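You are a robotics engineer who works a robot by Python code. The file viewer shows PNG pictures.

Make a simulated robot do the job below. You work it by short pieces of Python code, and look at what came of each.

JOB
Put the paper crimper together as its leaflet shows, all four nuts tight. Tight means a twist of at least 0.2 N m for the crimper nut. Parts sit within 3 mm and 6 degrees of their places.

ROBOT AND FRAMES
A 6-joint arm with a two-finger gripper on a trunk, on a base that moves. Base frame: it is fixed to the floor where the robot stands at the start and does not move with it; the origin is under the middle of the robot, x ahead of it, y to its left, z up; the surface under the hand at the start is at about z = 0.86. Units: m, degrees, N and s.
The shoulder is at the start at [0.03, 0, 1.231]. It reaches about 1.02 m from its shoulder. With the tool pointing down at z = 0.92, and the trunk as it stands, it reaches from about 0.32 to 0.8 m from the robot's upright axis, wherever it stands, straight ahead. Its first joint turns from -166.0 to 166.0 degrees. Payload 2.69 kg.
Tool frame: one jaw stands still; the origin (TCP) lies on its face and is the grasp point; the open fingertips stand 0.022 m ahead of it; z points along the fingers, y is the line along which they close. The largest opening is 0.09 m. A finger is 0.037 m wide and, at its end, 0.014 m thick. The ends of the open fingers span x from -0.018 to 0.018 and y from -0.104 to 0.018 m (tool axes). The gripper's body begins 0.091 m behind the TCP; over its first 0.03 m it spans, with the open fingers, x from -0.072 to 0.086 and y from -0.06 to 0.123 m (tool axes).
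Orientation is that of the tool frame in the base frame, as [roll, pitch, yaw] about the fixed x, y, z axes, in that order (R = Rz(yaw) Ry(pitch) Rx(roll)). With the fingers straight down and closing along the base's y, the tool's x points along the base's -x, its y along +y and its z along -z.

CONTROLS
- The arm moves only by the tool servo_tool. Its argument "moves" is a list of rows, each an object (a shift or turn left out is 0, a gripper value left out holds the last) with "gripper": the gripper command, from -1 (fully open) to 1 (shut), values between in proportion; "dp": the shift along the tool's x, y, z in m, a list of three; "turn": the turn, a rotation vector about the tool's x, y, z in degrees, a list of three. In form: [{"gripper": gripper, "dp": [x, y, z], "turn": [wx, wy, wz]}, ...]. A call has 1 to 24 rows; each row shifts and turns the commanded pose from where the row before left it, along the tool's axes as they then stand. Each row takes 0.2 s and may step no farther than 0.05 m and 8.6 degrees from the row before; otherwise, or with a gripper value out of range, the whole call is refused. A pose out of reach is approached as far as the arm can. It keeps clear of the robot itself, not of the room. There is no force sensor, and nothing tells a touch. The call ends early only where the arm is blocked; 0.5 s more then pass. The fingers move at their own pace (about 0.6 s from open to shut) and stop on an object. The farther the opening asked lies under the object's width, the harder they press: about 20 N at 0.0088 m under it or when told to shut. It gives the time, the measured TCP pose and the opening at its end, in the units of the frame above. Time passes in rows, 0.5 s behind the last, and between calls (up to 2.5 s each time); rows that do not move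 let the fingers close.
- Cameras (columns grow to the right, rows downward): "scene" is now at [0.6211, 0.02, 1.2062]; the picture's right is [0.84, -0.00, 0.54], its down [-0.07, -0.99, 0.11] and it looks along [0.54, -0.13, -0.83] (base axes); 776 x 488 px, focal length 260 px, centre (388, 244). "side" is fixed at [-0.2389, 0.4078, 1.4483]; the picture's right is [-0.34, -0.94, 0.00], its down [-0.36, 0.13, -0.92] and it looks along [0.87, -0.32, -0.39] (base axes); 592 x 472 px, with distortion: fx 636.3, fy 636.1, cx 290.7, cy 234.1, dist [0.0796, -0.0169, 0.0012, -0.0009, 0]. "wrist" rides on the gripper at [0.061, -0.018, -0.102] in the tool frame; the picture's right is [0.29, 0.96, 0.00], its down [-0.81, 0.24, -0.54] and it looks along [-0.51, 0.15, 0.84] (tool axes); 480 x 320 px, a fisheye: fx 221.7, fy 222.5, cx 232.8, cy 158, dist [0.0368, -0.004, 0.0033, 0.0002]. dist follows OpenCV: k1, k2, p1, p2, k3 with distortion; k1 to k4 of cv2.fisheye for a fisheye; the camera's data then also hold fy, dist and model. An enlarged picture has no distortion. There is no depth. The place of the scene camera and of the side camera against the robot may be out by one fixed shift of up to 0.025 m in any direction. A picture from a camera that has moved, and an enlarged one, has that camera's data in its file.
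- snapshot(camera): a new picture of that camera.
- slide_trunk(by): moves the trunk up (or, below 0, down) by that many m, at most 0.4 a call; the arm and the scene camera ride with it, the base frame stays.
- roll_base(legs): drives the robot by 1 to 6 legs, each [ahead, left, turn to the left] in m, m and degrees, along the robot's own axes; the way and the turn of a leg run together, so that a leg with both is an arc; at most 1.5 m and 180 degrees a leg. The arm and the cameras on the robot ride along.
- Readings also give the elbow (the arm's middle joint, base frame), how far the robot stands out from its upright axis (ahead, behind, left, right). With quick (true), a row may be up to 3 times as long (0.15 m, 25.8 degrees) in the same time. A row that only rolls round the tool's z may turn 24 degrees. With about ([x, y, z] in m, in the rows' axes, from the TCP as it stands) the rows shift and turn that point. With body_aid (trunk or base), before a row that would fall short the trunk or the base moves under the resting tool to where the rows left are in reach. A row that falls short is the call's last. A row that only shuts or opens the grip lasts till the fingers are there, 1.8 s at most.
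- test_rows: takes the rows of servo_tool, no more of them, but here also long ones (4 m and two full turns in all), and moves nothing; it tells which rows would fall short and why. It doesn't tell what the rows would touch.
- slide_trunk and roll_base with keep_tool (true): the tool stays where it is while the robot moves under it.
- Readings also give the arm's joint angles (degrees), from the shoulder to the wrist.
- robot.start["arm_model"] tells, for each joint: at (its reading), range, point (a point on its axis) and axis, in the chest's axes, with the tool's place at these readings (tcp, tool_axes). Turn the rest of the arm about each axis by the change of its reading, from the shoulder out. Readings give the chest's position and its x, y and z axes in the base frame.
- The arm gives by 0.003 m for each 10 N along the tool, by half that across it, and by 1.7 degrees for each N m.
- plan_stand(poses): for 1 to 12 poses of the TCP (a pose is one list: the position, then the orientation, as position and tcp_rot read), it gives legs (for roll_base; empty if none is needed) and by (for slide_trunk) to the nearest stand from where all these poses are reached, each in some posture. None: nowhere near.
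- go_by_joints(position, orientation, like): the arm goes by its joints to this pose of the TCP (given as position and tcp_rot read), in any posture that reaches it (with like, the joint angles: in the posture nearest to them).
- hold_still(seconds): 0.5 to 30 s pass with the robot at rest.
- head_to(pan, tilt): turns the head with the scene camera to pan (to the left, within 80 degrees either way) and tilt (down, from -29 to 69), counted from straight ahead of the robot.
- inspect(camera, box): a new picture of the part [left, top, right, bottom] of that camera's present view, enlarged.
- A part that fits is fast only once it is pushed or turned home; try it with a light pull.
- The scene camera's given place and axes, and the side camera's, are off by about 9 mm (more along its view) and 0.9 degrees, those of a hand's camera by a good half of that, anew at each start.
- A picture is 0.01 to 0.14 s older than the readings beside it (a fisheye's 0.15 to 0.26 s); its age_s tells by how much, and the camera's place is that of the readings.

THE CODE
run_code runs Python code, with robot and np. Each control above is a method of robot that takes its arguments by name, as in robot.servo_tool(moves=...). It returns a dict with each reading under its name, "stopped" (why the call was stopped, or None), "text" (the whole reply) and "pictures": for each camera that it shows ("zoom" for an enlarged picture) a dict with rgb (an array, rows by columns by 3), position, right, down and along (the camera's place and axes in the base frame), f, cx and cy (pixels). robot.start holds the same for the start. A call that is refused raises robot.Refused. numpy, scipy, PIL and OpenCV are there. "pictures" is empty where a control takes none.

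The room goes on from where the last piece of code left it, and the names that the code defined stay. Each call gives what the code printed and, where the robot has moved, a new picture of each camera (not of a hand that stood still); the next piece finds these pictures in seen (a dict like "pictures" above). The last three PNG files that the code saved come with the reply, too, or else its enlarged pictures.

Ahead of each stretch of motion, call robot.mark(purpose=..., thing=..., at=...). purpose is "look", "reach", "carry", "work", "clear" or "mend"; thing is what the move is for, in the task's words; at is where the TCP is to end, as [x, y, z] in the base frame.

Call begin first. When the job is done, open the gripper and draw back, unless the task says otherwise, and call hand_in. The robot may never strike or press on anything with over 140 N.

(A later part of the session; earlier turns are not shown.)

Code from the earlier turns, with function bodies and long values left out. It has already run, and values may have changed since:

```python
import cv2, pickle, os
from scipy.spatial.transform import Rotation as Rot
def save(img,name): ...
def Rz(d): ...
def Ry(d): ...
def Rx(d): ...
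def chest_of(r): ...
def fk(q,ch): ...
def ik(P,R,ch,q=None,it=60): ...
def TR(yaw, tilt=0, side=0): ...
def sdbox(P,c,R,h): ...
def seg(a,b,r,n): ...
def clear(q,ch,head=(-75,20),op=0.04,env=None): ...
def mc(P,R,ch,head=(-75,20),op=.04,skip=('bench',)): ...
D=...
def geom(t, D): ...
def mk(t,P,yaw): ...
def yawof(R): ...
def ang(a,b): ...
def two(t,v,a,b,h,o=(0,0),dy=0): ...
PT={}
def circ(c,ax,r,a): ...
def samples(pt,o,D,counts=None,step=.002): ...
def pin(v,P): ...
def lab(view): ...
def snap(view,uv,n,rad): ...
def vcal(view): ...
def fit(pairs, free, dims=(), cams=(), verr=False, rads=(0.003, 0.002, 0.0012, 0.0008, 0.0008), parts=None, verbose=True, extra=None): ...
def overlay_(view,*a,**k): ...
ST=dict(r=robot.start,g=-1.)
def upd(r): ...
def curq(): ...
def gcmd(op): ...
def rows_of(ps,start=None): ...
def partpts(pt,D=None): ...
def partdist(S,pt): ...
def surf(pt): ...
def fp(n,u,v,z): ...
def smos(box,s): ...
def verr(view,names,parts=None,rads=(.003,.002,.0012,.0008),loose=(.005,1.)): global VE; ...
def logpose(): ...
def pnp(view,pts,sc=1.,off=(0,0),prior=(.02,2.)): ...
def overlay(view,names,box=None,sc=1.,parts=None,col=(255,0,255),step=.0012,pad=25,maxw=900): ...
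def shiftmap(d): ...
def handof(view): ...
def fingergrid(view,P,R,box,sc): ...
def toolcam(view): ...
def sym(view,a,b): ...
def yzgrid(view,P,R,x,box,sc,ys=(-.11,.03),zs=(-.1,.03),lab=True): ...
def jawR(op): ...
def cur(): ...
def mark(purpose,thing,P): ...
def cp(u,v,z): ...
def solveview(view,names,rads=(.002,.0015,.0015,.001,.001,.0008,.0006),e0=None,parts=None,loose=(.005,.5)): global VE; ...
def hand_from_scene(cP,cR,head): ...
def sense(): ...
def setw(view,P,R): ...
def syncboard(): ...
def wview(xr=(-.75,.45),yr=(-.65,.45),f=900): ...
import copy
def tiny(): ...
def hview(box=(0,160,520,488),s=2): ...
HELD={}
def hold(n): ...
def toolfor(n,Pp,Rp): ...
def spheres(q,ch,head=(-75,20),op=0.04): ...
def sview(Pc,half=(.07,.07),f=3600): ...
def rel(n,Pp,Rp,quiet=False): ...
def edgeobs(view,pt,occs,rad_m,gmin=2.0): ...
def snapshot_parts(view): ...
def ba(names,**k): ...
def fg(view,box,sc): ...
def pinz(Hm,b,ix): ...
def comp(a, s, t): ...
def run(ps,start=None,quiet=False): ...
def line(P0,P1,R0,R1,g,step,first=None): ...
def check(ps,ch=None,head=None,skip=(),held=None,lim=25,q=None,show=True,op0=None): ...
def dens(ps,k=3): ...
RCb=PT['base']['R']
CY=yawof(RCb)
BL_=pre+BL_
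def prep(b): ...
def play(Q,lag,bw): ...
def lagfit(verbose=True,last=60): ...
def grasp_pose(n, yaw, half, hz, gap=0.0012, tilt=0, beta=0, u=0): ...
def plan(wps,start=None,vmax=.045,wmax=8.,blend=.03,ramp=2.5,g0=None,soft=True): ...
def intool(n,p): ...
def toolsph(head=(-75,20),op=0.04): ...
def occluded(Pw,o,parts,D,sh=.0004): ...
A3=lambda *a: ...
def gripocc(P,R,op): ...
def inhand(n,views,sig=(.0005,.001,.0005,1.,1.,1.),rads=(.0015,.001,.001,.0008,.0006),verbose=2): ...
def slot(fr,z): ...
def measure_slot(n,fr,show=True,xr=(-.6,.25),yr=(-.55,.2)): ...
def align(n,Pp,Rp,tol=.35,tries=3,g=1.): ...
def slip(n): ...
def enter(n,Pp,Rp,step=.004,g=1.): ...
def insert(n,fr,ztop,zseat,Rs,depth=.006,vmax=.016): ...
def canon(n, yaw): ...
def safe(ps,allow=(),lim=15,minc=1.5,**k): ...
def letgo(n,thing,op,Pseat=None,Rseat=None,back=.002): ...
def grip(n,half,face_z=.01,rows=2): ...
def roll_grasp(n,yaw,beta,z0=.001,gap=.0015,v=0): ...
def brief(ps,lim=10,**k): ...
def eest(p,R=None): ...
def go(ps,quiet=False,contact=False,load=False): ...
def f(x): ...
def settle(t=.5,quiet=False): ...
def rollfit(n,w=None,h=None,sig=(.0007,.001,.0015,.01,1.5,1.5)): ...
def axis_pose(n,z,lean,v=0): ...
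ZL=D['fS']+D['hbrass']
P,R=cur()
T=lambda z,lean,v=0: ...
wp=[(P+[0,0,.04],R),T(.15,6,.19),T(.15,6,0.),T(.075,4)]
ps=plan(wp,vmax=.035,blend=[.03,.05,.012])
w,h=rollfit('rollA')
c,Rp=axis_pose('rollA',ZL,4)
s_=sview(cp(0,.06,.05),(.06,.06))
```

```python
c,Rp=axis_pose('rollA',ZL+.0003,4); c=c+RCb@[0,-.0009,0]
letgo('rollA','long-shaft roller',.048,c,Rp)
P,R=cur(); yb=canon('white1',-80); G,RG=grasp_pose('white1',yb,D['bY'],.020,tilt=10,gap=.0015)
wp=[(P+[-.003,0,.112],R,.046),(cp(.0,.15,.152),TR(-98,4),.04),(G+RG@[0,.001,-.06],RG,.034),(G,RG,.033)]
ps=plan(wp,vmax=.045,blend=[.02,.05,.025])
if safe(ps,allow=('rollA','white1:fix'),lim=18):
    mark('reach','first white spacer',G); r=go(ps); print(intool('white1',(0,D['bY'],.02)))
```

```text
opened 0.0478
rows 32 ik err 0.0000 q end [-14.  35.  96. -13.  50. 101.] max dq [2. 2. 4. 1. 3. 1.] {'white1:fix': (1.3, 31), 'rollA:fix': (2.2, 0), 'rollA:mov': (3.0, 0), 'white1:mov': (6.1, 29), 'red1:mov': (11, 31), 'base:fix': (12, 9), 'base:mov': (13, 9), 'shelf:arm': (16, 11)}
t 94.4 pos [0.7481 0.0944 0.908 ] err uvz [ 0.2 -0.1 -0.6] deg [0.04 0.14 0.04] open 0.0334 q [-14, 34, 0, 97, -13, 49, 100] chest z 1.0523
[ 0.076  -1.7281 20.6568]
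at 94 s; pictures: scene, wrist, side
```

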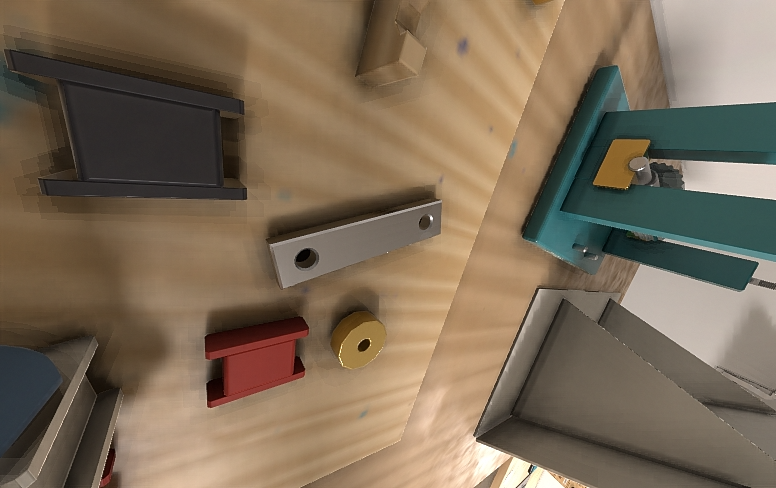

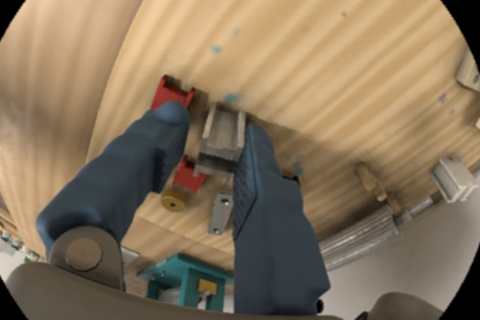

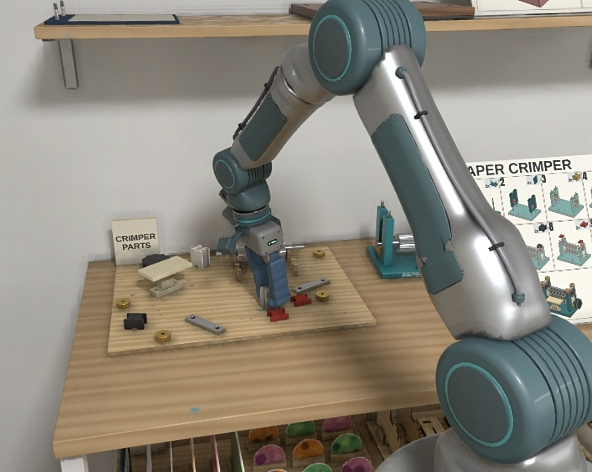

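```python
def refresh(view,names,dof='xyc'):
    for n in names:
        b0=copy.deepcopy(PT[n]); d=dof if PT[n]['t'] not in('nut','knob') else dof.replace('c',''); fit([(view,[n])],{n:d},rads=(.002,.0012,.0008,.0006),verbose=False)
        print(n,((PT[n]['P']-b0['P'])*1000).round(2),round(yawof(PT[n]['R']@b0['R'].T),2),end='; ')
    print()
h=hview((0,0,520,488),2); refresh(h,['black1','red2','strap2','nutA'])
r=grip('white1',D['bY'],.03)
w=wview((-.5,.2),(-.45,.2),1200); h=hview((0,300,260,488),3); inhand('white1',[w,h],sig=(.0003,.0005,.0003,1,1,1))
P,R=cur(); Rs=PT['frA']['R']; Pf,Rf=toolfor('white1',slot('frA',.104+.005),Rs)
wp=[(P+[0,0,.045],R),(Pf+RCb@[0,.10,.004],TR(CY-10,10)),(Pf+RCb@[0,.03,.004],Rf),(Pf,Rf)]
ps=plan(wp,vmax=.04,blend=[.03,.04,.015]); ok=safe(ps,allow=('board',),held='white1',lim=20)
Pe,Re=toolfor('white1',slot('frA',ZL),Rs); check(line(Pf,Pe,Rf,Re,1.,.01),held='white1',lim=15,op0=.031); tiny()
```

```text
black1 [ 0.1  -0.18  0.  ] -0.1; red2 [ 0.05 -0.05  0.  ] 0.09; strap2 [ 0.23 -0.09  0.  ] 0.0; nutA [ 0.07 -0.2   0.  ] 0.0; 
face in tool [-1.65 -1.75 10.81]
t 95.3 pos [0.7471 0.0946 0.9078] err uvz [ 0.1  0.6 -0.2] deg [-0.04  0.06 -0.01] open 0.0229 q [-14, 34, 0, 97, -13, 49, 100] chest z 1.0523
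white1  [736.3  88.3 867.7] [ -0.08   0.07 -78.36] n 195 mad 0.07 sd [0.12 0.13 0.18 6.23 4.34 3.89]
moved in hand mm [-0.03 -0.05 -0.  ] deg [0.1  0.07 0.11]
rows 26 ik err 0.0000 q end [16. 37. 73.  0. 60. -3.] max dq [2. 1. 2. 1. 1. 6.] {'frA/held': (4.9, 25), 'board/held': (8.1, 0), 'base/held': (8.9, 22), 'red1/held': (15, 0), 'base:mov': (18, 21), 'base:fix': (18, 25)}
rows 8 ik err 0.0000 q end [16. 41. 78.  1. 51. -3.] max dq [0. 1. 1. 0. 1. 0.] {'brass2/held': (-0.0, 7), 'rollA/held': (-0.0, 7), 'frA/held': (0.6, 0), 'rollA:mov': (1.6, 7), 'frA:fix': (3.4, 5), 'frA:mov': (9.4, 3), 'base:fix': (9.6, 7), 'base/held': (11, 0), 'rollA:fix': (14, 7)}
at 95 s; pictures: scene, wrist, side, a.png
```

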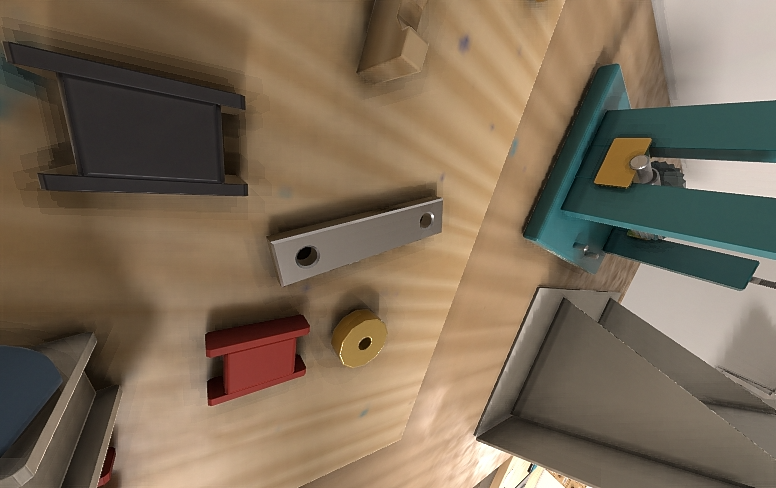

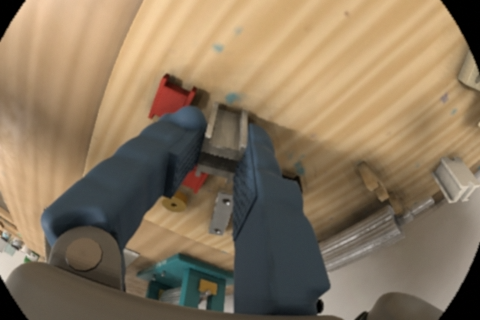

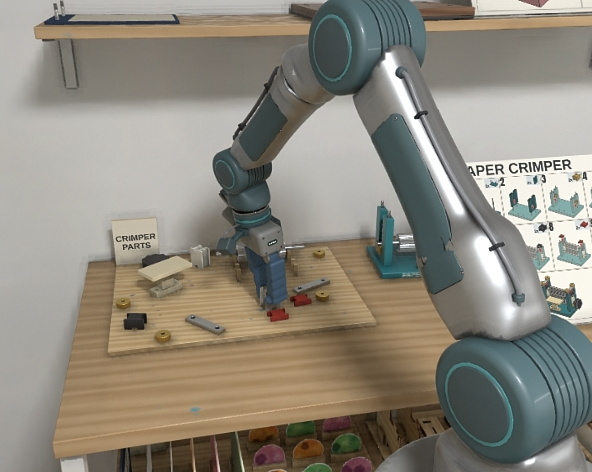

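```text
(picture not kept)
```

```python
def measure_slot(n,fr,show=True,xr=(-.6,.25),yr=(-.6,.2)):
    sense(); w=wview(xr,yr,1100); h=hview((0,244,388,488),2); inhand(n,[w,h],sig=(.0004,.0003,.0005,1,1,1),verbose=0)
    b0=copy.deepcopy(PT[fr])
    def ex(Hm,b,ix):
        s=ix[fr]; W=np.diag(1/np.array([.0004,.0004,np.radians(.4)])**2); Hm[s,s]+=W; b[s]+=W@np.r_[(PT[fr]['P']-b0['P'])[:2],np.radians(yawof(PT[fr]['R']@b0['R'].T))]
    fit([(h,[fr])],{fr:'xyc'},rads=(.0015,.001,.0008,.0006),verbose=0,extra=ex); print('frame moved',(RCb.T@(PT[fr]['P']-b0['P'])*1000).round(2),round(yawof(PT[fr]['R']@b0['R'].T),2))
    d,a=rel(n,PT[fr]['P'],PT[fr]['R'])
    if show: save(np.hstack([cv2.resize(overlay(w,[n,fr],box=(0,0,*w['rgb'].shape[1::-1])),None,fx=488/w['rgb'].shape[0],fy=488/w['rgb'].shape[0],interpolation=cv2.INTER_AREA)[:488],overlay(h,[n,fr],box=(0,0,600,488))]),'a.png')
    else: tiny()
    return w,h
mark('carry','first white spacer',Pe); r=go(ps); w,h=measure_slot('white1','frA')
```

```text
t 99.1 pos [ 0.8422 -0.1844  1.0231] err uvz [-0.2  0.7 -0.9] deg [ 0.04  0.02 -0.03] open 0.0229 q [16, 37, 0, 74, 0, 60, -2] chest z 1.0525
moved in hand mm [-0.11  0.08 -0.03] deg [-0.08 -0.01 -0.14]
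frame moved [0.01 0.1  0.  ] 0.35
white1 off target (u,v,z) mm [ -0.11   0.68 108.14] deg [ 0.09  0.02 -0.22]
at 99 s; pictures: scene, wrist, side, a.png
```

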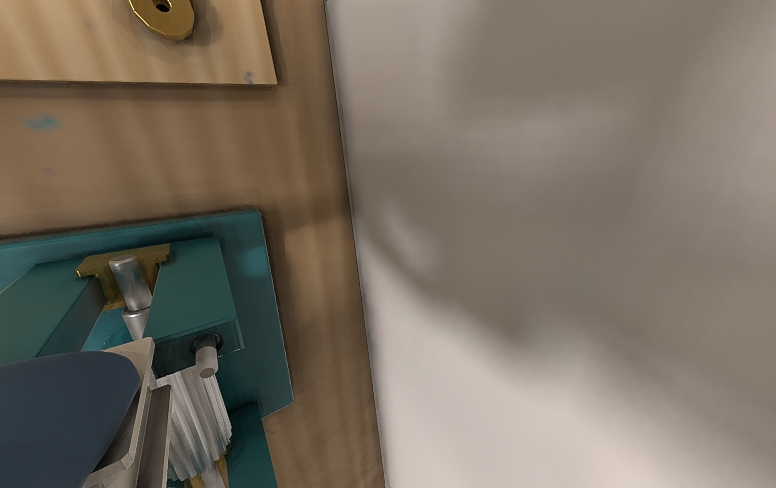

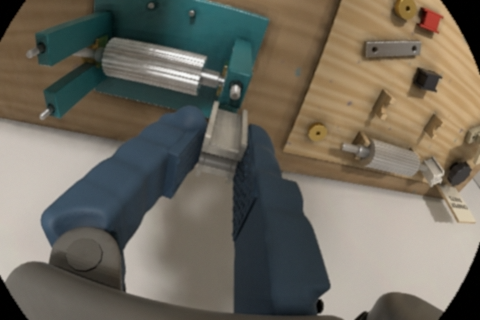

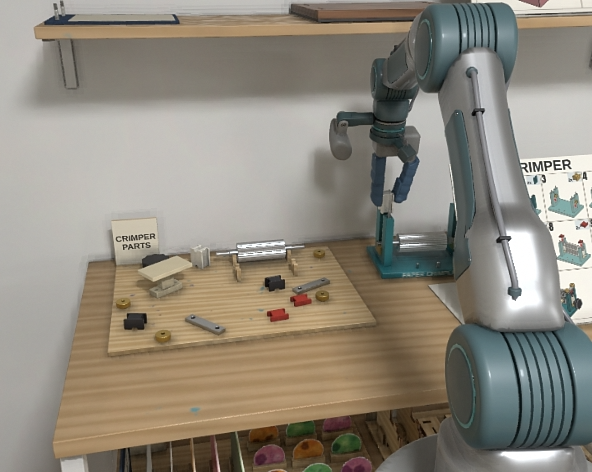

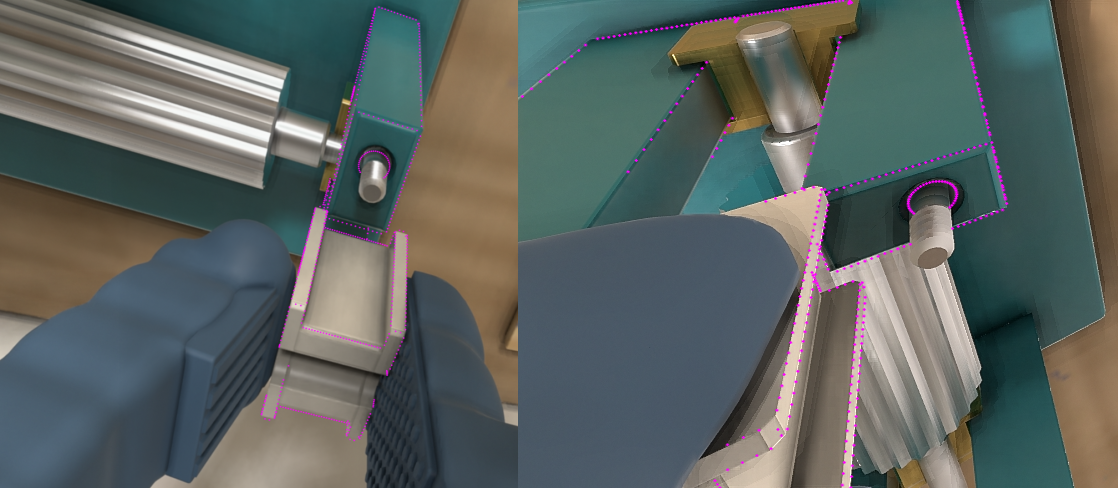

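```python
Rs=PT['frA']['R']
if align('white1',slot('frA',.104+.0015),Rs,tol=.55,tries=2): insert('white1','frA',.104,ZL+.0005,Rs)
tiny()
```

```text
white1 off target (u,v,z) mm [ 0.52  0.32 -0.19] deg [ 0.1  -0.   -0.22]
t 100.4 pos [ 0.8424 -0.1847  1.0128] err uvz [ 0.2  0.4 -0.2] deg [ 0.05  0.02 -0.23] open 0.0229 q [16, 37, 0, 74, 0, 58, -2] chest z 1.0525
moved in hand mm [ 0.1  -0.01  0.29] deg [0.08 0.08 0.04]
white1 off target (u,v,z) mm [ 0.04  0.45 -0.49] deg [-0.03  0.12 -0.28]
t 102.0 pos [ 0.8422 -0.1849  0.9498] err uvz [0.  0.2 0.1] deg [0.03 0.14 0.16] open 0.0229 q [16, 40, 0, 79, 0, 51, -3] chest z 1.0525
moved in hand mm [-0.04 -0.01 -0.07] deg [-0.02  0.06 -0.17]
white1 off target (u,v,z) mm [-0.    0.21  0.17] deg [-0.02  0.2   0.33]
at 102 s; pictures: scene, wrist, side, a.png
```

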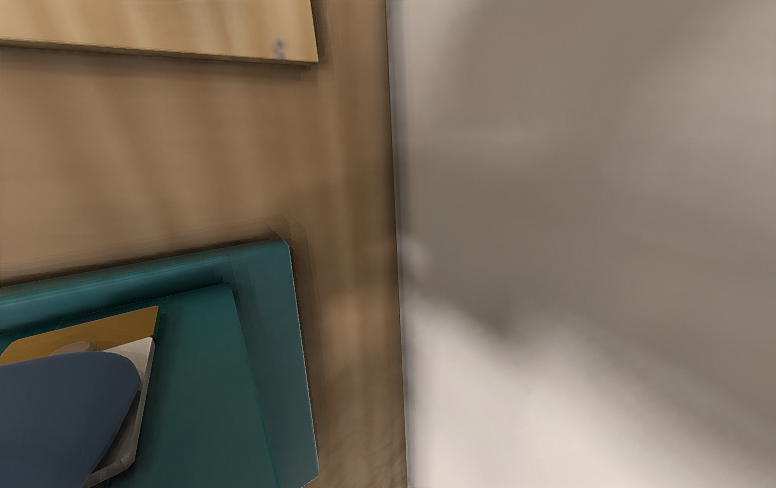

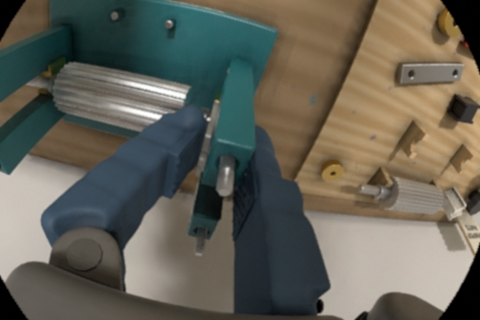

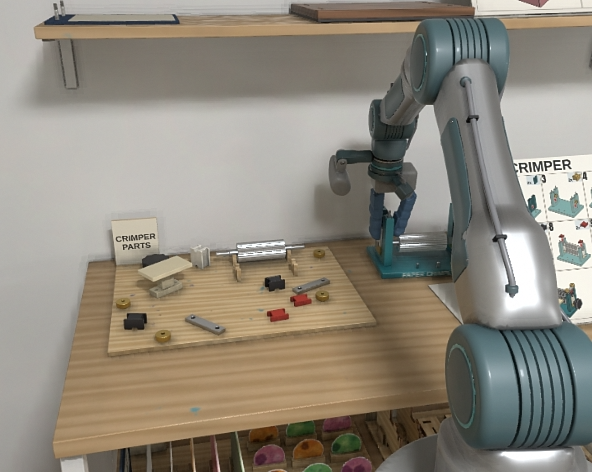

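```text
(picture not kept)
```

```python
letgo('white1','first white spacer',.029,slot('frA',ZL),Rs)
yb=canon('white2',30)
for tilt in(8,12):
  for hz in(.020,.023):
    for u in(0,.004):
        G,RG=grasp_pose('white2',yb,D['bY'],hz,tilt=tilt,gap=.0015,u=u); print(tilt,hz,u,*brief([(G+RG@[0,0,-d],RG,gcmd(.030)) for d in(.06,.03,0)],lim=20),ST['Q'][-1].round(0))
```

```text
opened 0.0288
8 0.02 0 {'white2:fix': 1.3, 'rollB:mov': 1.8, 'white2:mov': 3.1, 'board:fix': 18} ik 0.000 [-13.  63.  41.   3.  68. -18.]
8 0.02 0.004 {'white2:fix': 1.3, 'white2:mov': 3.1, 'rollB:mov': 5.6, 'board:fix': 18} ik 0.000 [-13.  64.  39.   2.  69. -18.]
8 0.023 0 {'white2:fix': 1.3, 'white2:mov': 3.1, 'rollB:mov': 3.1} ik 0.000 [-13.  63.  41.   3.  68. -18.]
8 0.023 0.004 {'white2:fix': 1.3, 'white2:mov': 3.1, 'rollB:mov': 6.7} ik 0.000 [-13.  64.  39.   2.  69. -18.]
12 0.02 0 {'rollB:mov': 0.8, 'white2:fix': 1.3, 'white2:mov': 3.1, 'board:fix': 17} ik 0.000 [-12.  59.  50.   4.  60. -19.]
12 0.02 0.004 {'white2:fix': 1.3, 'white2:mov': 3.1, 'rollB:mov': 4.7, 'board:fix': 17} ik 0.000 [-12.  60.  48.   4.  60. -19.]
12 0.023 0 {'white2:fix': 1.3, 'rollB:mov': 2.0, 'white2:mov': 3.1} ik 0.000 [-12.  59.  50.   4.  60. -19.]
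12 0.023 0.004 {'white2:fix': 1.3, 'white2:mov': 3.1, 'rollB:mov': 5.7} ik 0.000 [-12.  60.  48.   4.  61. -19.]
at 103 s; pictures: scene, wrist, side
```

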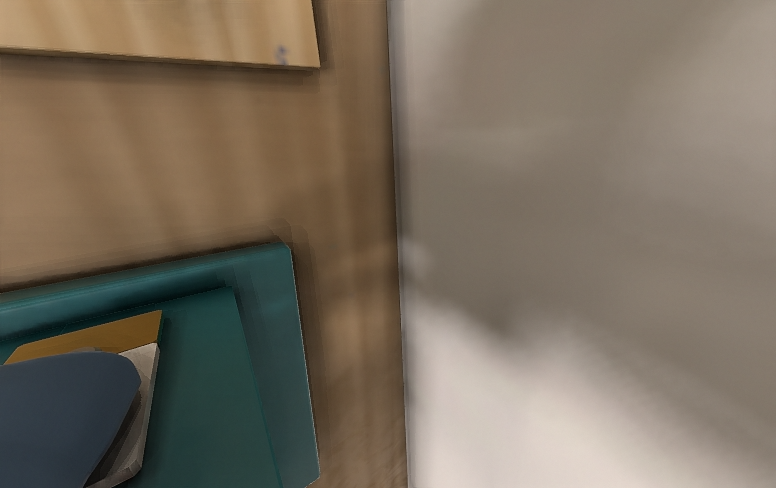

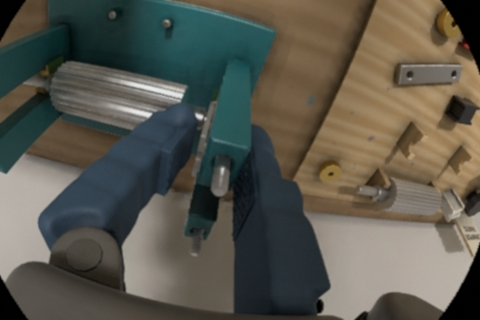

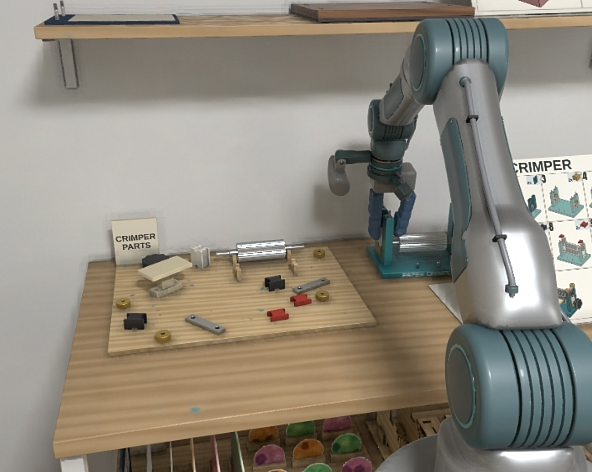

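```python
P,R=cur(); G,RG=grasp_pose('white2',yb,D['bY'],.020,tilt=10,gap=.002,u=.004); Gp=G+RG@[0,0,-.028]
wp=[(P+[0,0,.062],R,.03),(P+RCb@[0,.07,.066],R,.031),(G+RG@[0,0,-.075]+[-.01,-.03,0],RG,.031),(Gp,RG,.031)]
ps=plan(wp,vmax=.045,blend=[.008,.04,.03])
if safe(ps,allow=('white1',),lim=18):
    mark('reach','second white spacer',G); r=go(ps)
    h=hview((0,150,520,488),2); refresh(h,['white2']); G,RG=grasp_pose('white2',yb,D['bY'],.020,tilt=10,gap=.0015,u=.004)
    r=go(plan([(G,RG)],vmax=.014,ramp=1.5)); print(intool('white2',(0,D['bY'],.02))); tiny()
```

```text
rows 28 ik err 0.0000 q end [-13.  60.  44.   3.  66. -18.] max dq [2. 2. 3. 0. 2. 2.] {'white1:mov': (1.6, 0), 'white1:fix': (1.9, 0), 'frA:mov': (5.4, 0), 'frA:fix': (5.6, 2), 'white2:fix': (6.9, 27), 'base:mov': (7.1, 4), 'rollA:mov': (11, 0), 'base:fix': (12, 0), 'white2:mov': (13, 27)}
t 106.9 pos [0.9458 0.181  0.9366] err uvz [ 0.9 -0.7  0.4] deg [-0.51 -0.06  0.03] open 0.0309 q [-13, 59, 0, 45, 3, 66, -18] chest z 1.0511
white2 [ 0.14 -0.13  0.  ] 0.1; 
t 108.3 pos [0.9502 0.184  0.9081] err uvz [ 0.4  0.4 -0.6] deg [ 0.1  -0.12  0.03] open 0.0309 q [-13, 61, 0, 45, 3, 64, -19] chest z 1.0511
[ 4.4771 -1.5901 19.9351]
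at 108 s; pictures: scene, wrist, side, a.png
```

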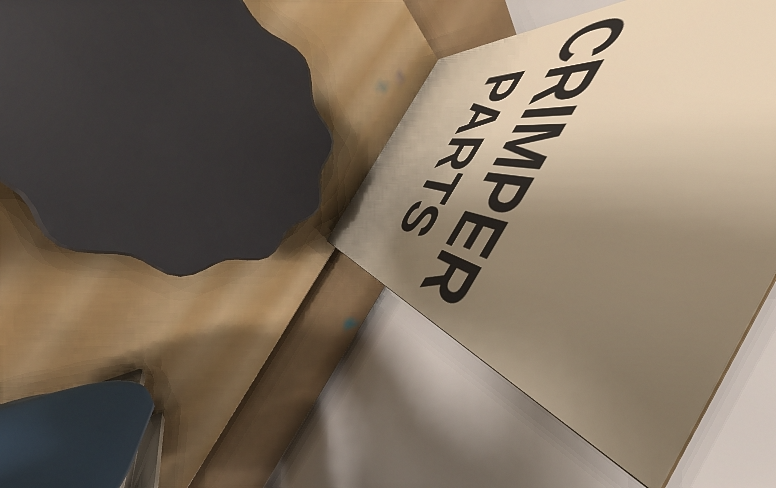

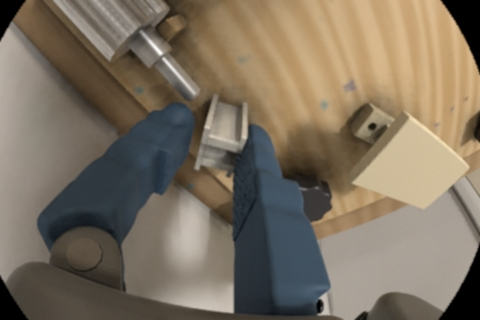

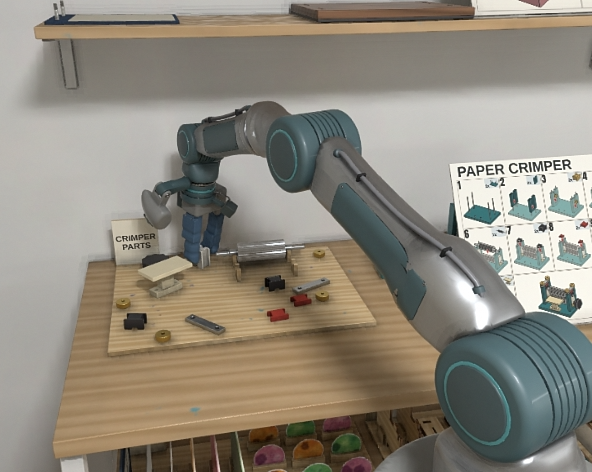

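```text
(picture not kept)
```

```python
KV1=hview((0,0,388,300),2)
r=grip('white2',D['bY'],.03)
w=wview((-.5,.2),(-.45,.2),1200); h=hview((0,330,260,488),3); inhand('white2',[w,h],sig=(.0003,.0005,.0003,1,1,1))
KV2=wview((0.1,1.3),(-.4,.5),800)
P,R=cur(); Rs=PT['frB']['R']; Pf,Rf=toolfor('white2',slot('frB',.104+.005),Rs); Ph,_=toolfor('white2',slot('frA',.1275),Rs)
wp=[(P+[-.005,0,.07],R),(Ph+RCb@[0,.09,0],Rf),(Ph+RCb@[0,-.05,0],Rf),(Pf+RCb@[0,.02,.005],Rf),(Pf,Rf)]
ps=plan(wp,vmax=.042,blend=[.04,.04,.02,.01]); ok=safe(ps,allow=('board',),held='white2',lim=22)
Pe,Re=toolfor('white2',slot('frB',ZL),Rs); check(line(Pf,Pe,Rf,Re,1.,.01),held='white2',lim=25,op0=.031); tiny()
```

```text
face in tool [ 2.71 -1.59 10.09]
t 109.1 pos [0.9505 0.1829 0.9077] err uvz [-0.2 -0.1 -0.4] deg [-0.05  0.04 -0.  ] open 0.0229 q [-12, 61, 0, 45, 3, 64, -19] chest z 1.0511
white2  [955.9 172.3 867.6] [-0.28 -0.52 30.18] n 170 mad 0.06 sd [0.13 0.13 0.21 6.15 7.77 4.84]
moved in hand mm [ 0.01 -0.1   0.07] deg [ 0.26 -0.52 -0.13]
rows 36 ik err 0.0000 q end [ 30.  43.  63.   3.  65. -18.] max dq [2. 2. 3. 0. 2. 2.] {'frB/held': (4.9, 35), 'shelf:arm': (7.4, 21), 'board/held': (7.9, 0), 'base/held': (8.6, 32), 'rollB:mov': (9.1, 0), 'rollB/held': (13, 0), 'base:fix': (19, 35), 'base:mov': (21, 31)}
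rows 8 ik err 0.0000 q end [ 30.  46.  69.   4.  56. -18.] max dq [0. 0. 1. 0. 1. 0.] {'rollA/held': (-0.3, 7), 'brass1/held': (-0.0, 7), 'rollA:fix': (0.4, 7), 'frB/held': (0.6, 0), 'frB:fix': (3.3, 7), 'frB:mov': (9.5, 3), 'base:fix': (11, 7), 'base/held': (11, 7), 'rollA:mov': (15, 7), 'brass1:fix': (17, 7), 'base:mov': (20, 7), 'brass1:mov': (24, 7)}
at 109 s; pictures: scene, wrist, side, a.png
```

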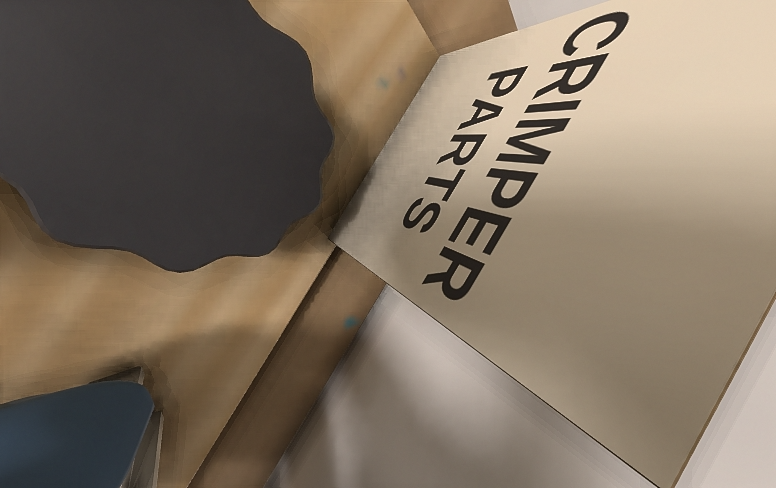

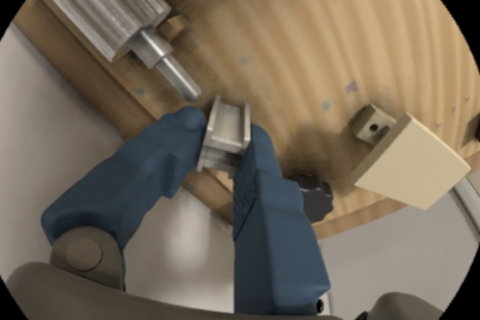

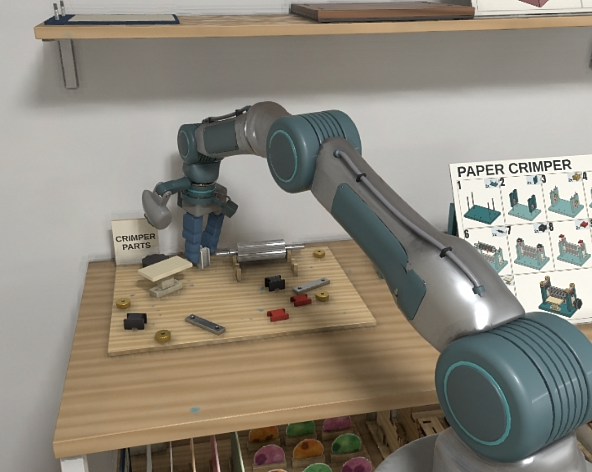

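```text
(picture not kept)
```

```python
Ph,Rh=toolfor('white2',slot('frA',.130),Rs@Ry(-8))
wp=[(P+[-.003,0,.07],R),(Ph+RCb@[0,.09,0],Rh),(Ph+RCb@[0,-.045,0],Rh),(Pf+RCb@[0,.02,.005],Rf),(Pf,Rf)]
ps=plan(wp,vmax=.042,blend=[.04,.04,.02,.01])
if safe(ps,allow=('board',),held='white2',lim=22) and ST['worst']['shelf:arm'][0]>12:
    mark('carry','second white spacer',Pe); r=go(ps); w,h=measure_slot('white2','frB')
```

```text
rows 36 ik err 0.0000 q end [ 30.  43.  63.   3.  65. -18.] max dq [2. 3. 5. 1. 3. 2.] {'frB/held': (4.9, 35), 'board/held': (8.0, 0), 'base/held': (8.6, 32), 'rollB:mov': (9.2, 0), 'rollB/held': (13, 0), 'base:fix': (19, 35), 'shelf:arm': (21, 20), 'base:mov': (21, 31)}
t 113.8 pos [ 0.8096 -0.3415  1.0241] err uvz [-0.8 -0.5  0.4] deg [-0.32 -0.03  0.22] open 0.0229 q [30, 42, 0, 64, 3, 64, -18] chest z 1.0525
moved in hand mm [0.08 0.05 0.07] deg [-0.07 -0.15 -0.05]
frame moved [-0.21  0.04  0.  ] 0.15
white2 off target (u,v,z) mm [ -0.5   -0.73 109.33] deg [-0.24 -0.26  0.13]
at 114 s; pictures: scene, wrist, side, a.png
```

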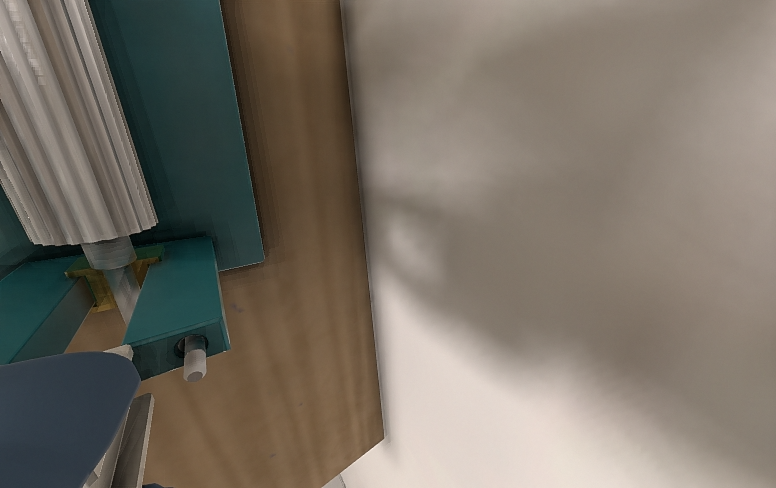

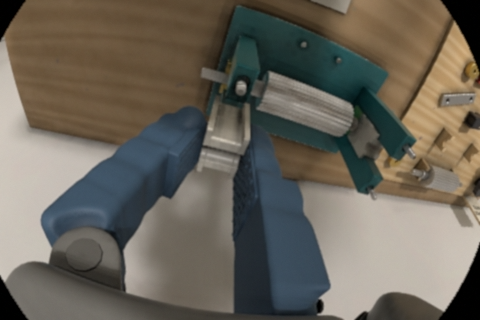

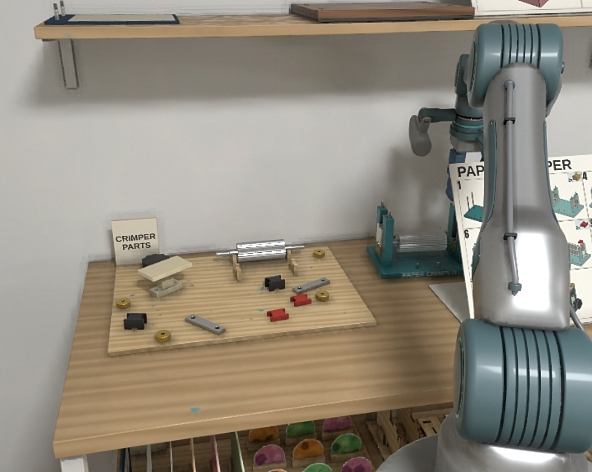

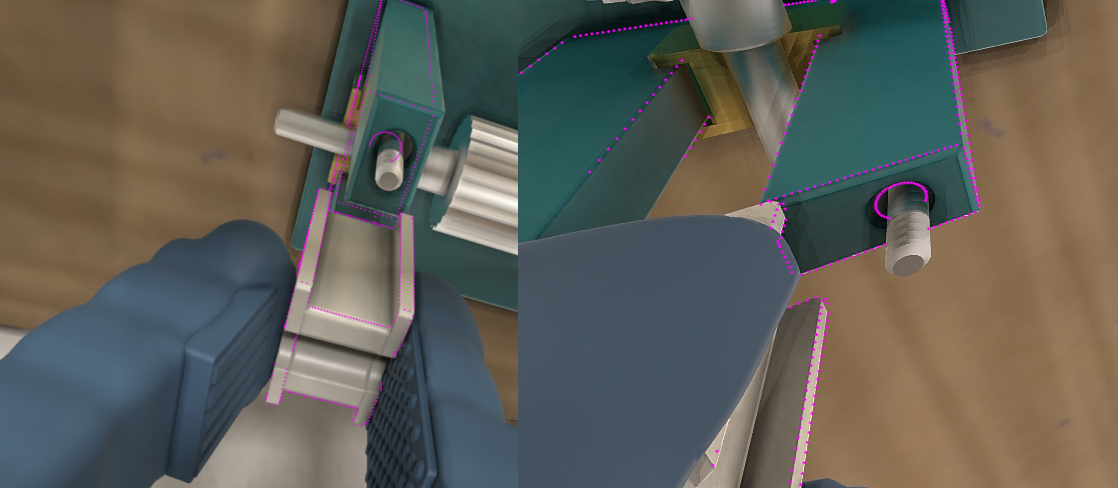

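```python
Rs=PT['frB']['R']
if align('white2',slot('frB',.104+.0015),Rs,tol=.55,tries=2): insert('white2','frB',.104,ZL+.0012,Rs)
tiny()
```

```text
white2 off target (u,v,z) mm [ 0.23  0.41 -1.77] deg [-0.21 -0.22  0.14]
t 115.1 pos [ 0.8101 -0.3408  1.0123] err uvz [-0.3  0.2 -0.6] deg [ 0.27 -0.23  0.13] open 0.0229 q [30, 42, 0, 65, 4, 63, -18] chest z 1.0525
moved in hand mm [0.14 0.   0.31] deg [ 0.05  0.37 -0.01]
white2 off target (u,v,z) mm [-0.28  0.42 -0.94] deg [0.26 0.21 0.13]
t 116.5 pos [ 0.8105 -0.3409  0.9548] err uvz [0.2 0.3 4.5] deg [ 0.05 -0.17  0.11] open 0.0229 q [30, 45, 0, 69, 4, 56, -18] chest z 1.0518
moved in hand mm [ 0.05 -0.    0.11] deg [-0.02 -0.2  -0.07]
white2 off target (u,v,z) mm [0.33 0.37 4.36] deg [ 0.1  -0.36  0.18]
at 117 s; pictures: scene, wrist, side, a.png
```

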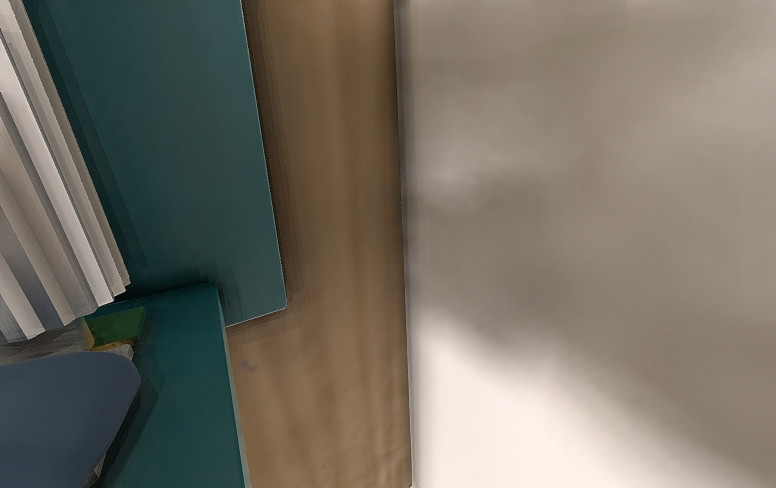

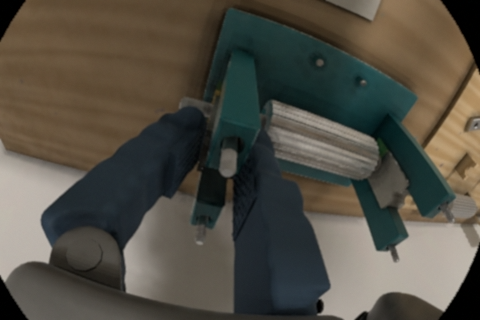

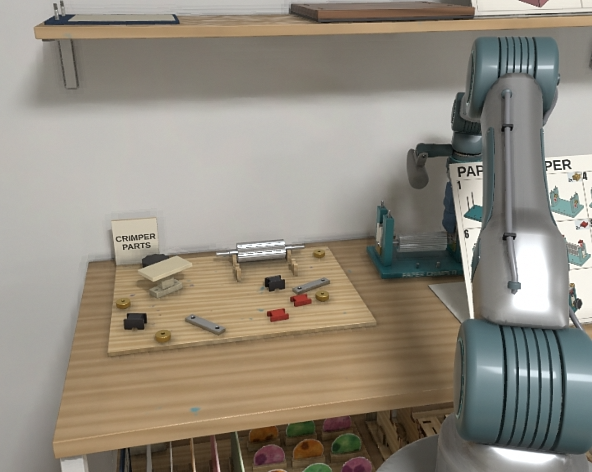

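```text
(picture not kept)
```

```python
BL_[-1]['load']=True
sense(); w=wview((-.5,.9),(-.6,.2),1000); h=hview((0,100,300,488),3)
r0=copy.deepcopy(PT['rollA']); fit([(v,['rollA']) for v in(w,h)],{'rollA':'xyz'},rads=(.002,.001,.0008),verbose=2)
bs=lambda p:(RCb.T@(np.array(p)-PT['base']['P'])*1000).round(2)
print('roller centre',bs(PT['rollA']['P']),'collar end',bs(fp('rollA',0,-D['cL'],0)),'white inner flange',bs(fp('white2',0,D['bY'],0)),'frB',bs(PT['frB']['P']),'frA',bs(PT['frA']['P']))
save(np.hstack([overlay(w,['rollA','white2','frB'],box=(250,0,1250,700),sc=.8),overlay(h,['rollA','white2','frB'],box=(0,400,700,1100),sc=.8)]),'a.png')
```

```text
rollA   [ 824.8 -275.9  909.1] [  0.    -9.19 -13.31] n 93 mad 0.15 sd [0.11 0.15 0.17]
roller centre [-0.17 -0.59 34.4 ] collar end [ -0.51 -67.22  34.4 ] white inner flange [ -0.46 -66.94  39.45] frB [ -0.74 -78.94  -0.03] frA [ 0.29 80.12  0.22]
at 117 s; pictures: a.png
```

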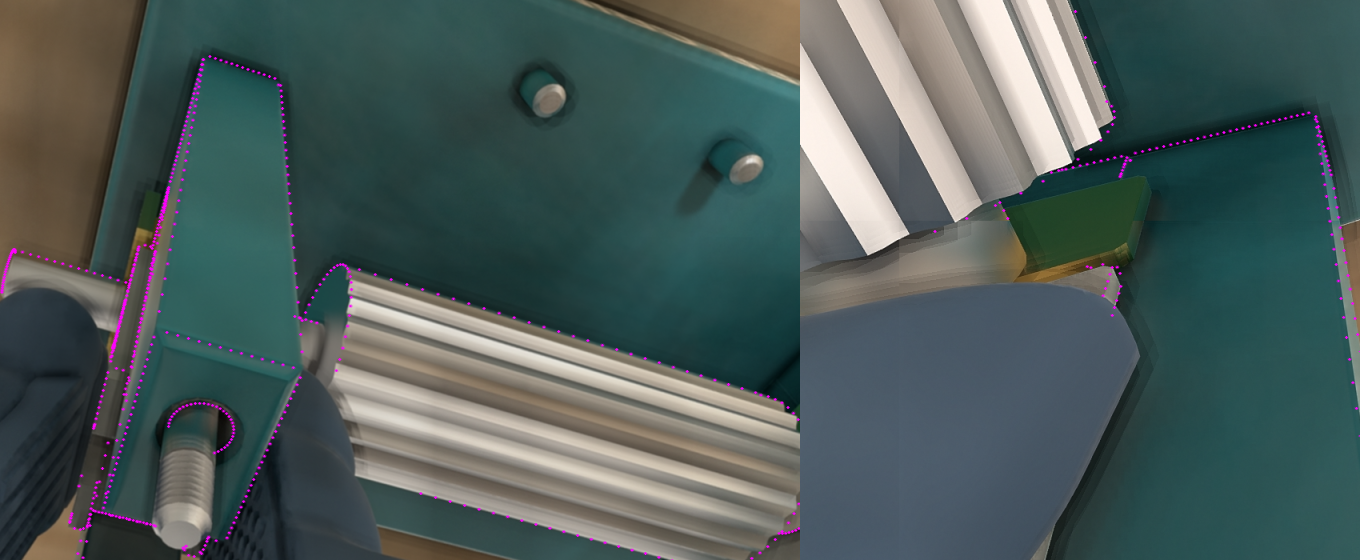

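```python
def wp_(u,v,z,n='white2'): return toolfor(n,cp(u,v,z),Rs)
mark('mend','second white spacer',wp_(-.0004,-.0801,ZL)[0])
r=go([(*wp_(-.0005,-.0788,ZL+.008),1.),(*wp_(-.0004,-.0803,ZL+.008),1.),(*wp_(-.0004,-.0803,ZL+.006),1.),(*wp_(-.0004,-.0803,ZL+.0035),1.),(*wp_(-.0004,-.0802,ZL+.0015),1.)],contact=True)
slip('white2'); print(bs(PT['white2']['P'])); tiny()
```

```text
t 117.7 pos [ 0.8098 -0.3433  0.9498] err uvz [-0.5 -1.  -1. ] deg [ 0.11 -0.42  0.21] open 0.0229 q [30, 45, 0, 70, 4, 56, -19] chest z 1.0524
moved in hand mm [ 0.21  0.08 -0.4 ] deg [-0.19  0.14  0.1 ]
[ -0.82 -80.95  34.73]
at 118 s; pictures: scene, wrist, side, a.png
```

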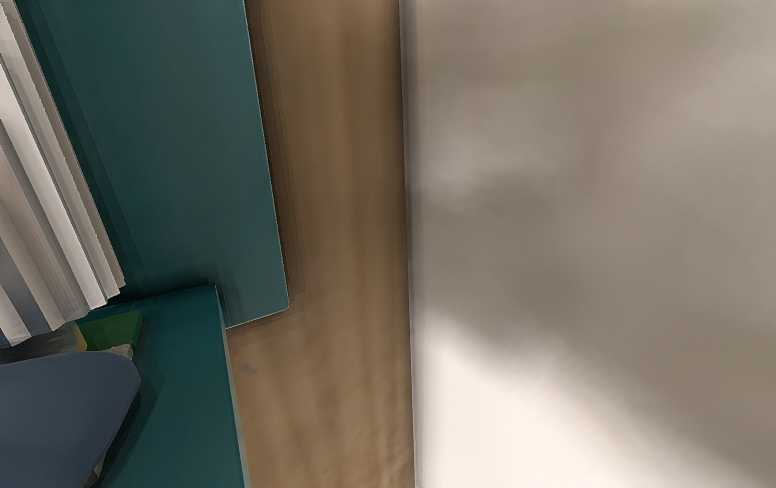

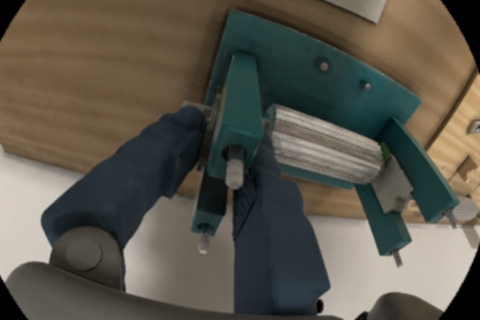

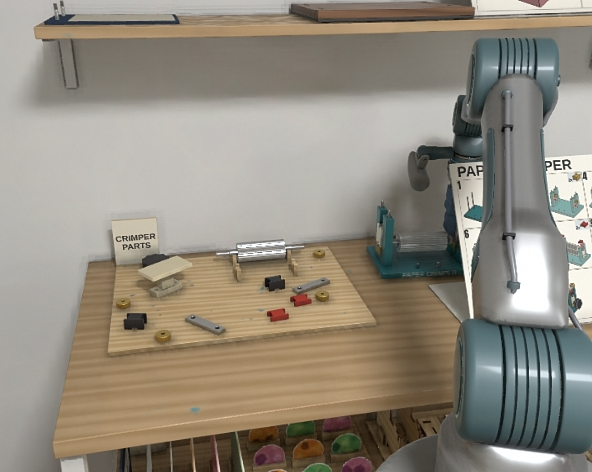

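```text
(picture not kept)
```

```python
Pw=PT['white2']['P'].copy(); Pw[2]=PT['base']['P'][2]+ZL+.0002
letgo('white2','second white spacer',.031,Pw,Rs,back=.001); PT['frB']['P']=cp(-.0006,-.0803,0)
yr=yawof(PT['rollB']['R']); P,R=cur(); G,RG=roll_grasp('rollB',yr+90,2,z0=.002,gap=.0025); Gp=G+RG@[0,0,-.032]
wp=[(P+RCb@[0,.001,.062],R,.032),(cp(-.01,-.01,.155),TR(CY+5,8),.036),(cp(-.01,.13,.153),TR(25,3),.04),(np.array([.895,-.01,.985]),TR(68,0),.048),(G+RG@[0,0,-.06],RG,.05),(G,RG,.05)]
ps=plan(wp,vmax=.045,blend=[.008,.03,.04,.04,.02])
if safe(ps,allow=('white2','rollA:fix'),lim=18):
    mark('reach','short-shaft roller',G); r=go(ps); print('axis in tool',intool('rollB',(0,0,0)))
```

```text
opened 0.031
rows 36 ik err 0.0000 q end [ -4.  60.  50.   0.  72. -78.] max dq [2. 2. 2. 0. 2. 3.] {'white2:fix': (-0.3, 0), 'rollB:fix': (2.3, 32), 'frB:fix': (2.7, 0), 'rollB:mov': (4.6, 35), 'white2:mov': (5.8, 0), 'rollA:fix': (6.6, 0), 'board:fix': (7.3, 35), 'board:mov': (8.7, 35), 'base:fix': (9.9, 0), 'frB:mov': (10, 0), 'base:mov': (12, 4), 'shelf:arm': (16, 13)}
t 122.7 pos [0.9083 0.047  0.8904] err uvz [-0.8 -3.4 -5.5] deg [-0.01 -0.3   0.04] open 0.0497 q [-4, 58, 0, 53, 0, 70, -78] chest z 1.0527
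axis in tool [ -3.3166 -23.8092  -3.4253]
at 123 s; pictures: scene, wrist, side
```

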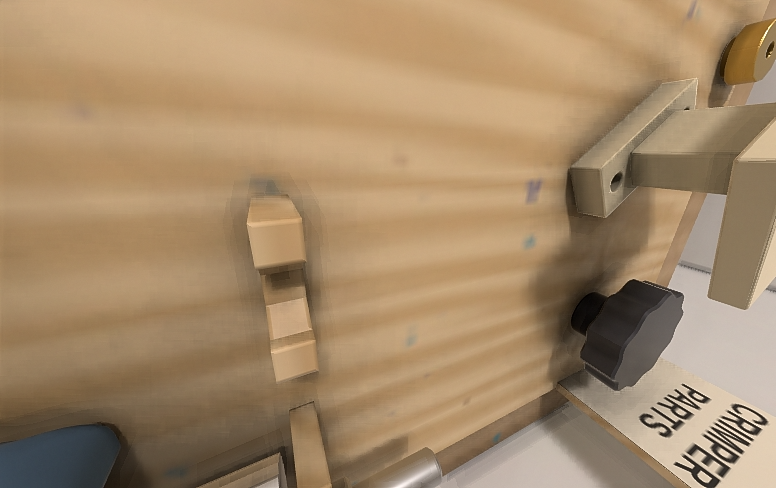

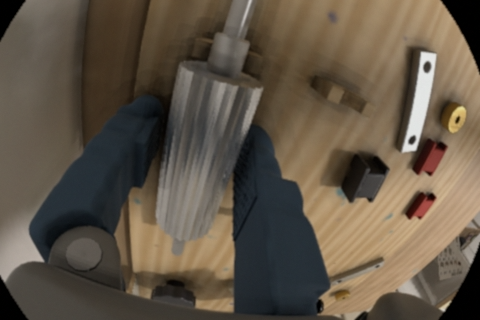

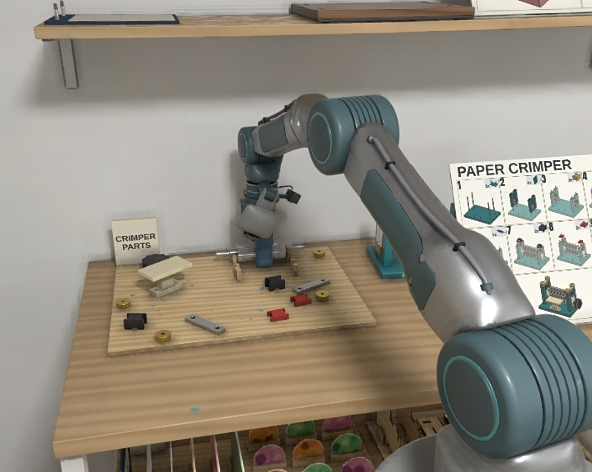

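```python
def showlog(k=12):
    for b in BL_[-k:]:
        e=b['P']-b['cs'][-1][0]; print((b['P']*1000).round(0),'yaw %.0f'%((yawof(b['R'])+360)%360-180),'e',(e*1000).round(1),np.degrees(Rot.from_matrix(b['R']@b['cs'][-1][1].T).as_rotvec()).round(2),'rows',len(b['cs'])-1,'c' if b.get('contact') else '','L' if b.get('load') else '')
showlog(22); last=BL_.pop(); print('predicted',eest(G,RG)*1000); BL_.append(last); print(ST['r']['text'])
```

```text
[883.  54. 895.] yaw -98 e [ 0.6 -0.1 -0.2] [ 0.01  0.13 -0.03] rows 3 c 
[883.  54. 916.] yaw -98 e [1.3 0.7 0.6] [-0.28 -0.04  0.01] rows 3  L
[ 844. -279.  954.] yaw -103 e [0.6 0.8 0.1] [-0.21 -0.05  0.05] rows 16  
[ 844. -281.  913.] yaw -103 e [ 0.8 -0.2  0.9] [-0.05 -0.15  0.15] rows 7 c 
[ 846. -282.  913.] yaw -103 e [ 0.6 -0.3  0.7] [-0.06 -0.03  0.09] rows 2 c 
[748.  94. 908.] yaw -78 e [ 0.6  0.7 -0.2] [-0.12  0.06 -0.02] rows 16  
[747.  95. 908.] yaw -78 e [ 0.9  1.2 -0.3] [-0.17  0.09 -0.04] rows 3 c 
[ 842. -184. 1023.] yaw -13 e [-1.2  0.9 -0.4] [ 0.11 -0.09 -0.14] rows 13  
[ 843. -185. 1020.] yaw -13 e [-0.6  0.5  0. ] [ 0.18 -0.13 -0.34] rows 1  
[ 842. -185. 1013.] yaw -13 e [-0.8  0.7  0.1] [ 0.16 -0.09 -0.42] rows 2 c 
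[ 842. -185.  950.] yaw -13 e [-1.   0.5  0.4] [ 0.12  0.03 -0.02] rows 5 c 
[ 842. -183.  950.] yaw -13 e [-1.5  0.4  0.1] [ 0.14 -0.03 -0.13] rows 2 c 
[946. 181. 937.] yaw 30 e [-0.8 -1.5  1. ] [-0.33 -0.04 -0.06] rows 14  
[950. 184. 908.] yaw 30 e [-0.5 -1.1  0.2] [-0.13 -0.15 -0.04] rows 5  
[951. 183. 908.] yaw 30 e [-0.9 -1.1 -0. ] [-0.2  -0.07 -0.06] rows 3 c 
[ 810. -341. 1024.] yaw -13 e [-1.3  2.7 -1.9] [-0.25 -0.08  0.11] rows 18  
[ 811. -341. 1019.] yaw -13 e [-1.   2.1 -2.5] [-0.34 -0.23  0.13] rows 1  
[ 810. -341. 1012.] yaw -13 e [-1.4  1.6 -1.7] [ 0.13 -0.35  0.15] rows 2 c 
[ 811. -341.  955.] yaw -13 e [-2.1 -1.3  1.8] [ 0.01 -0.28  0.06] rows 5 c L
[ 810. -343.  950.] yaw -13 e [-1.8  0.4 -1.9] [ 0.07 -0.52  0.16] rows 5 c 
[ 810. -343.  946.] yaw -13 e [-1.4 -0.2 -4.2] [ 0.06 -0.11  0.02] rows 2 c 
[908.  47. 890.] yaw 82 e [ -33.3 -141.7  133.3] [ 0.02 -0.27 -0.04] rows 18  
predicted [-0.577  -1.6411  0.2041  0.5765  0.6563 -1.3117]
t: 122.7
position: [0.9091, 0.0491, 0.8916]
tcp_rot: [178.3, 0.1, -98.0]
opening: 0.0497
joint angles: [-3.7, 58.4, 0.0, 53.0, 0.4, 70.1, -78.5]
elbow: [0.5493, 0.0244, 1.2301]
joints allow a turn about the tool's z of: [250.0, -90.0]
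trunk travel left (down, up): [-0.12, 0.42]
robot x, y, heading: [0.1533, -0.0024, 0.2]
stands out: [0.825, 0.27, 0.27, 0.27]
chest position: [0.1585, -0.0001, 1.0527]
chest axes: [[1.0, 0.0, -0.004], [0.0, 1.0, -0.0001], [0.004, 0.0001, 1.0]]
head pan, tilt: [-25.1, 22.1]
at 123 s; pictures: none, as the robot has not moved
```

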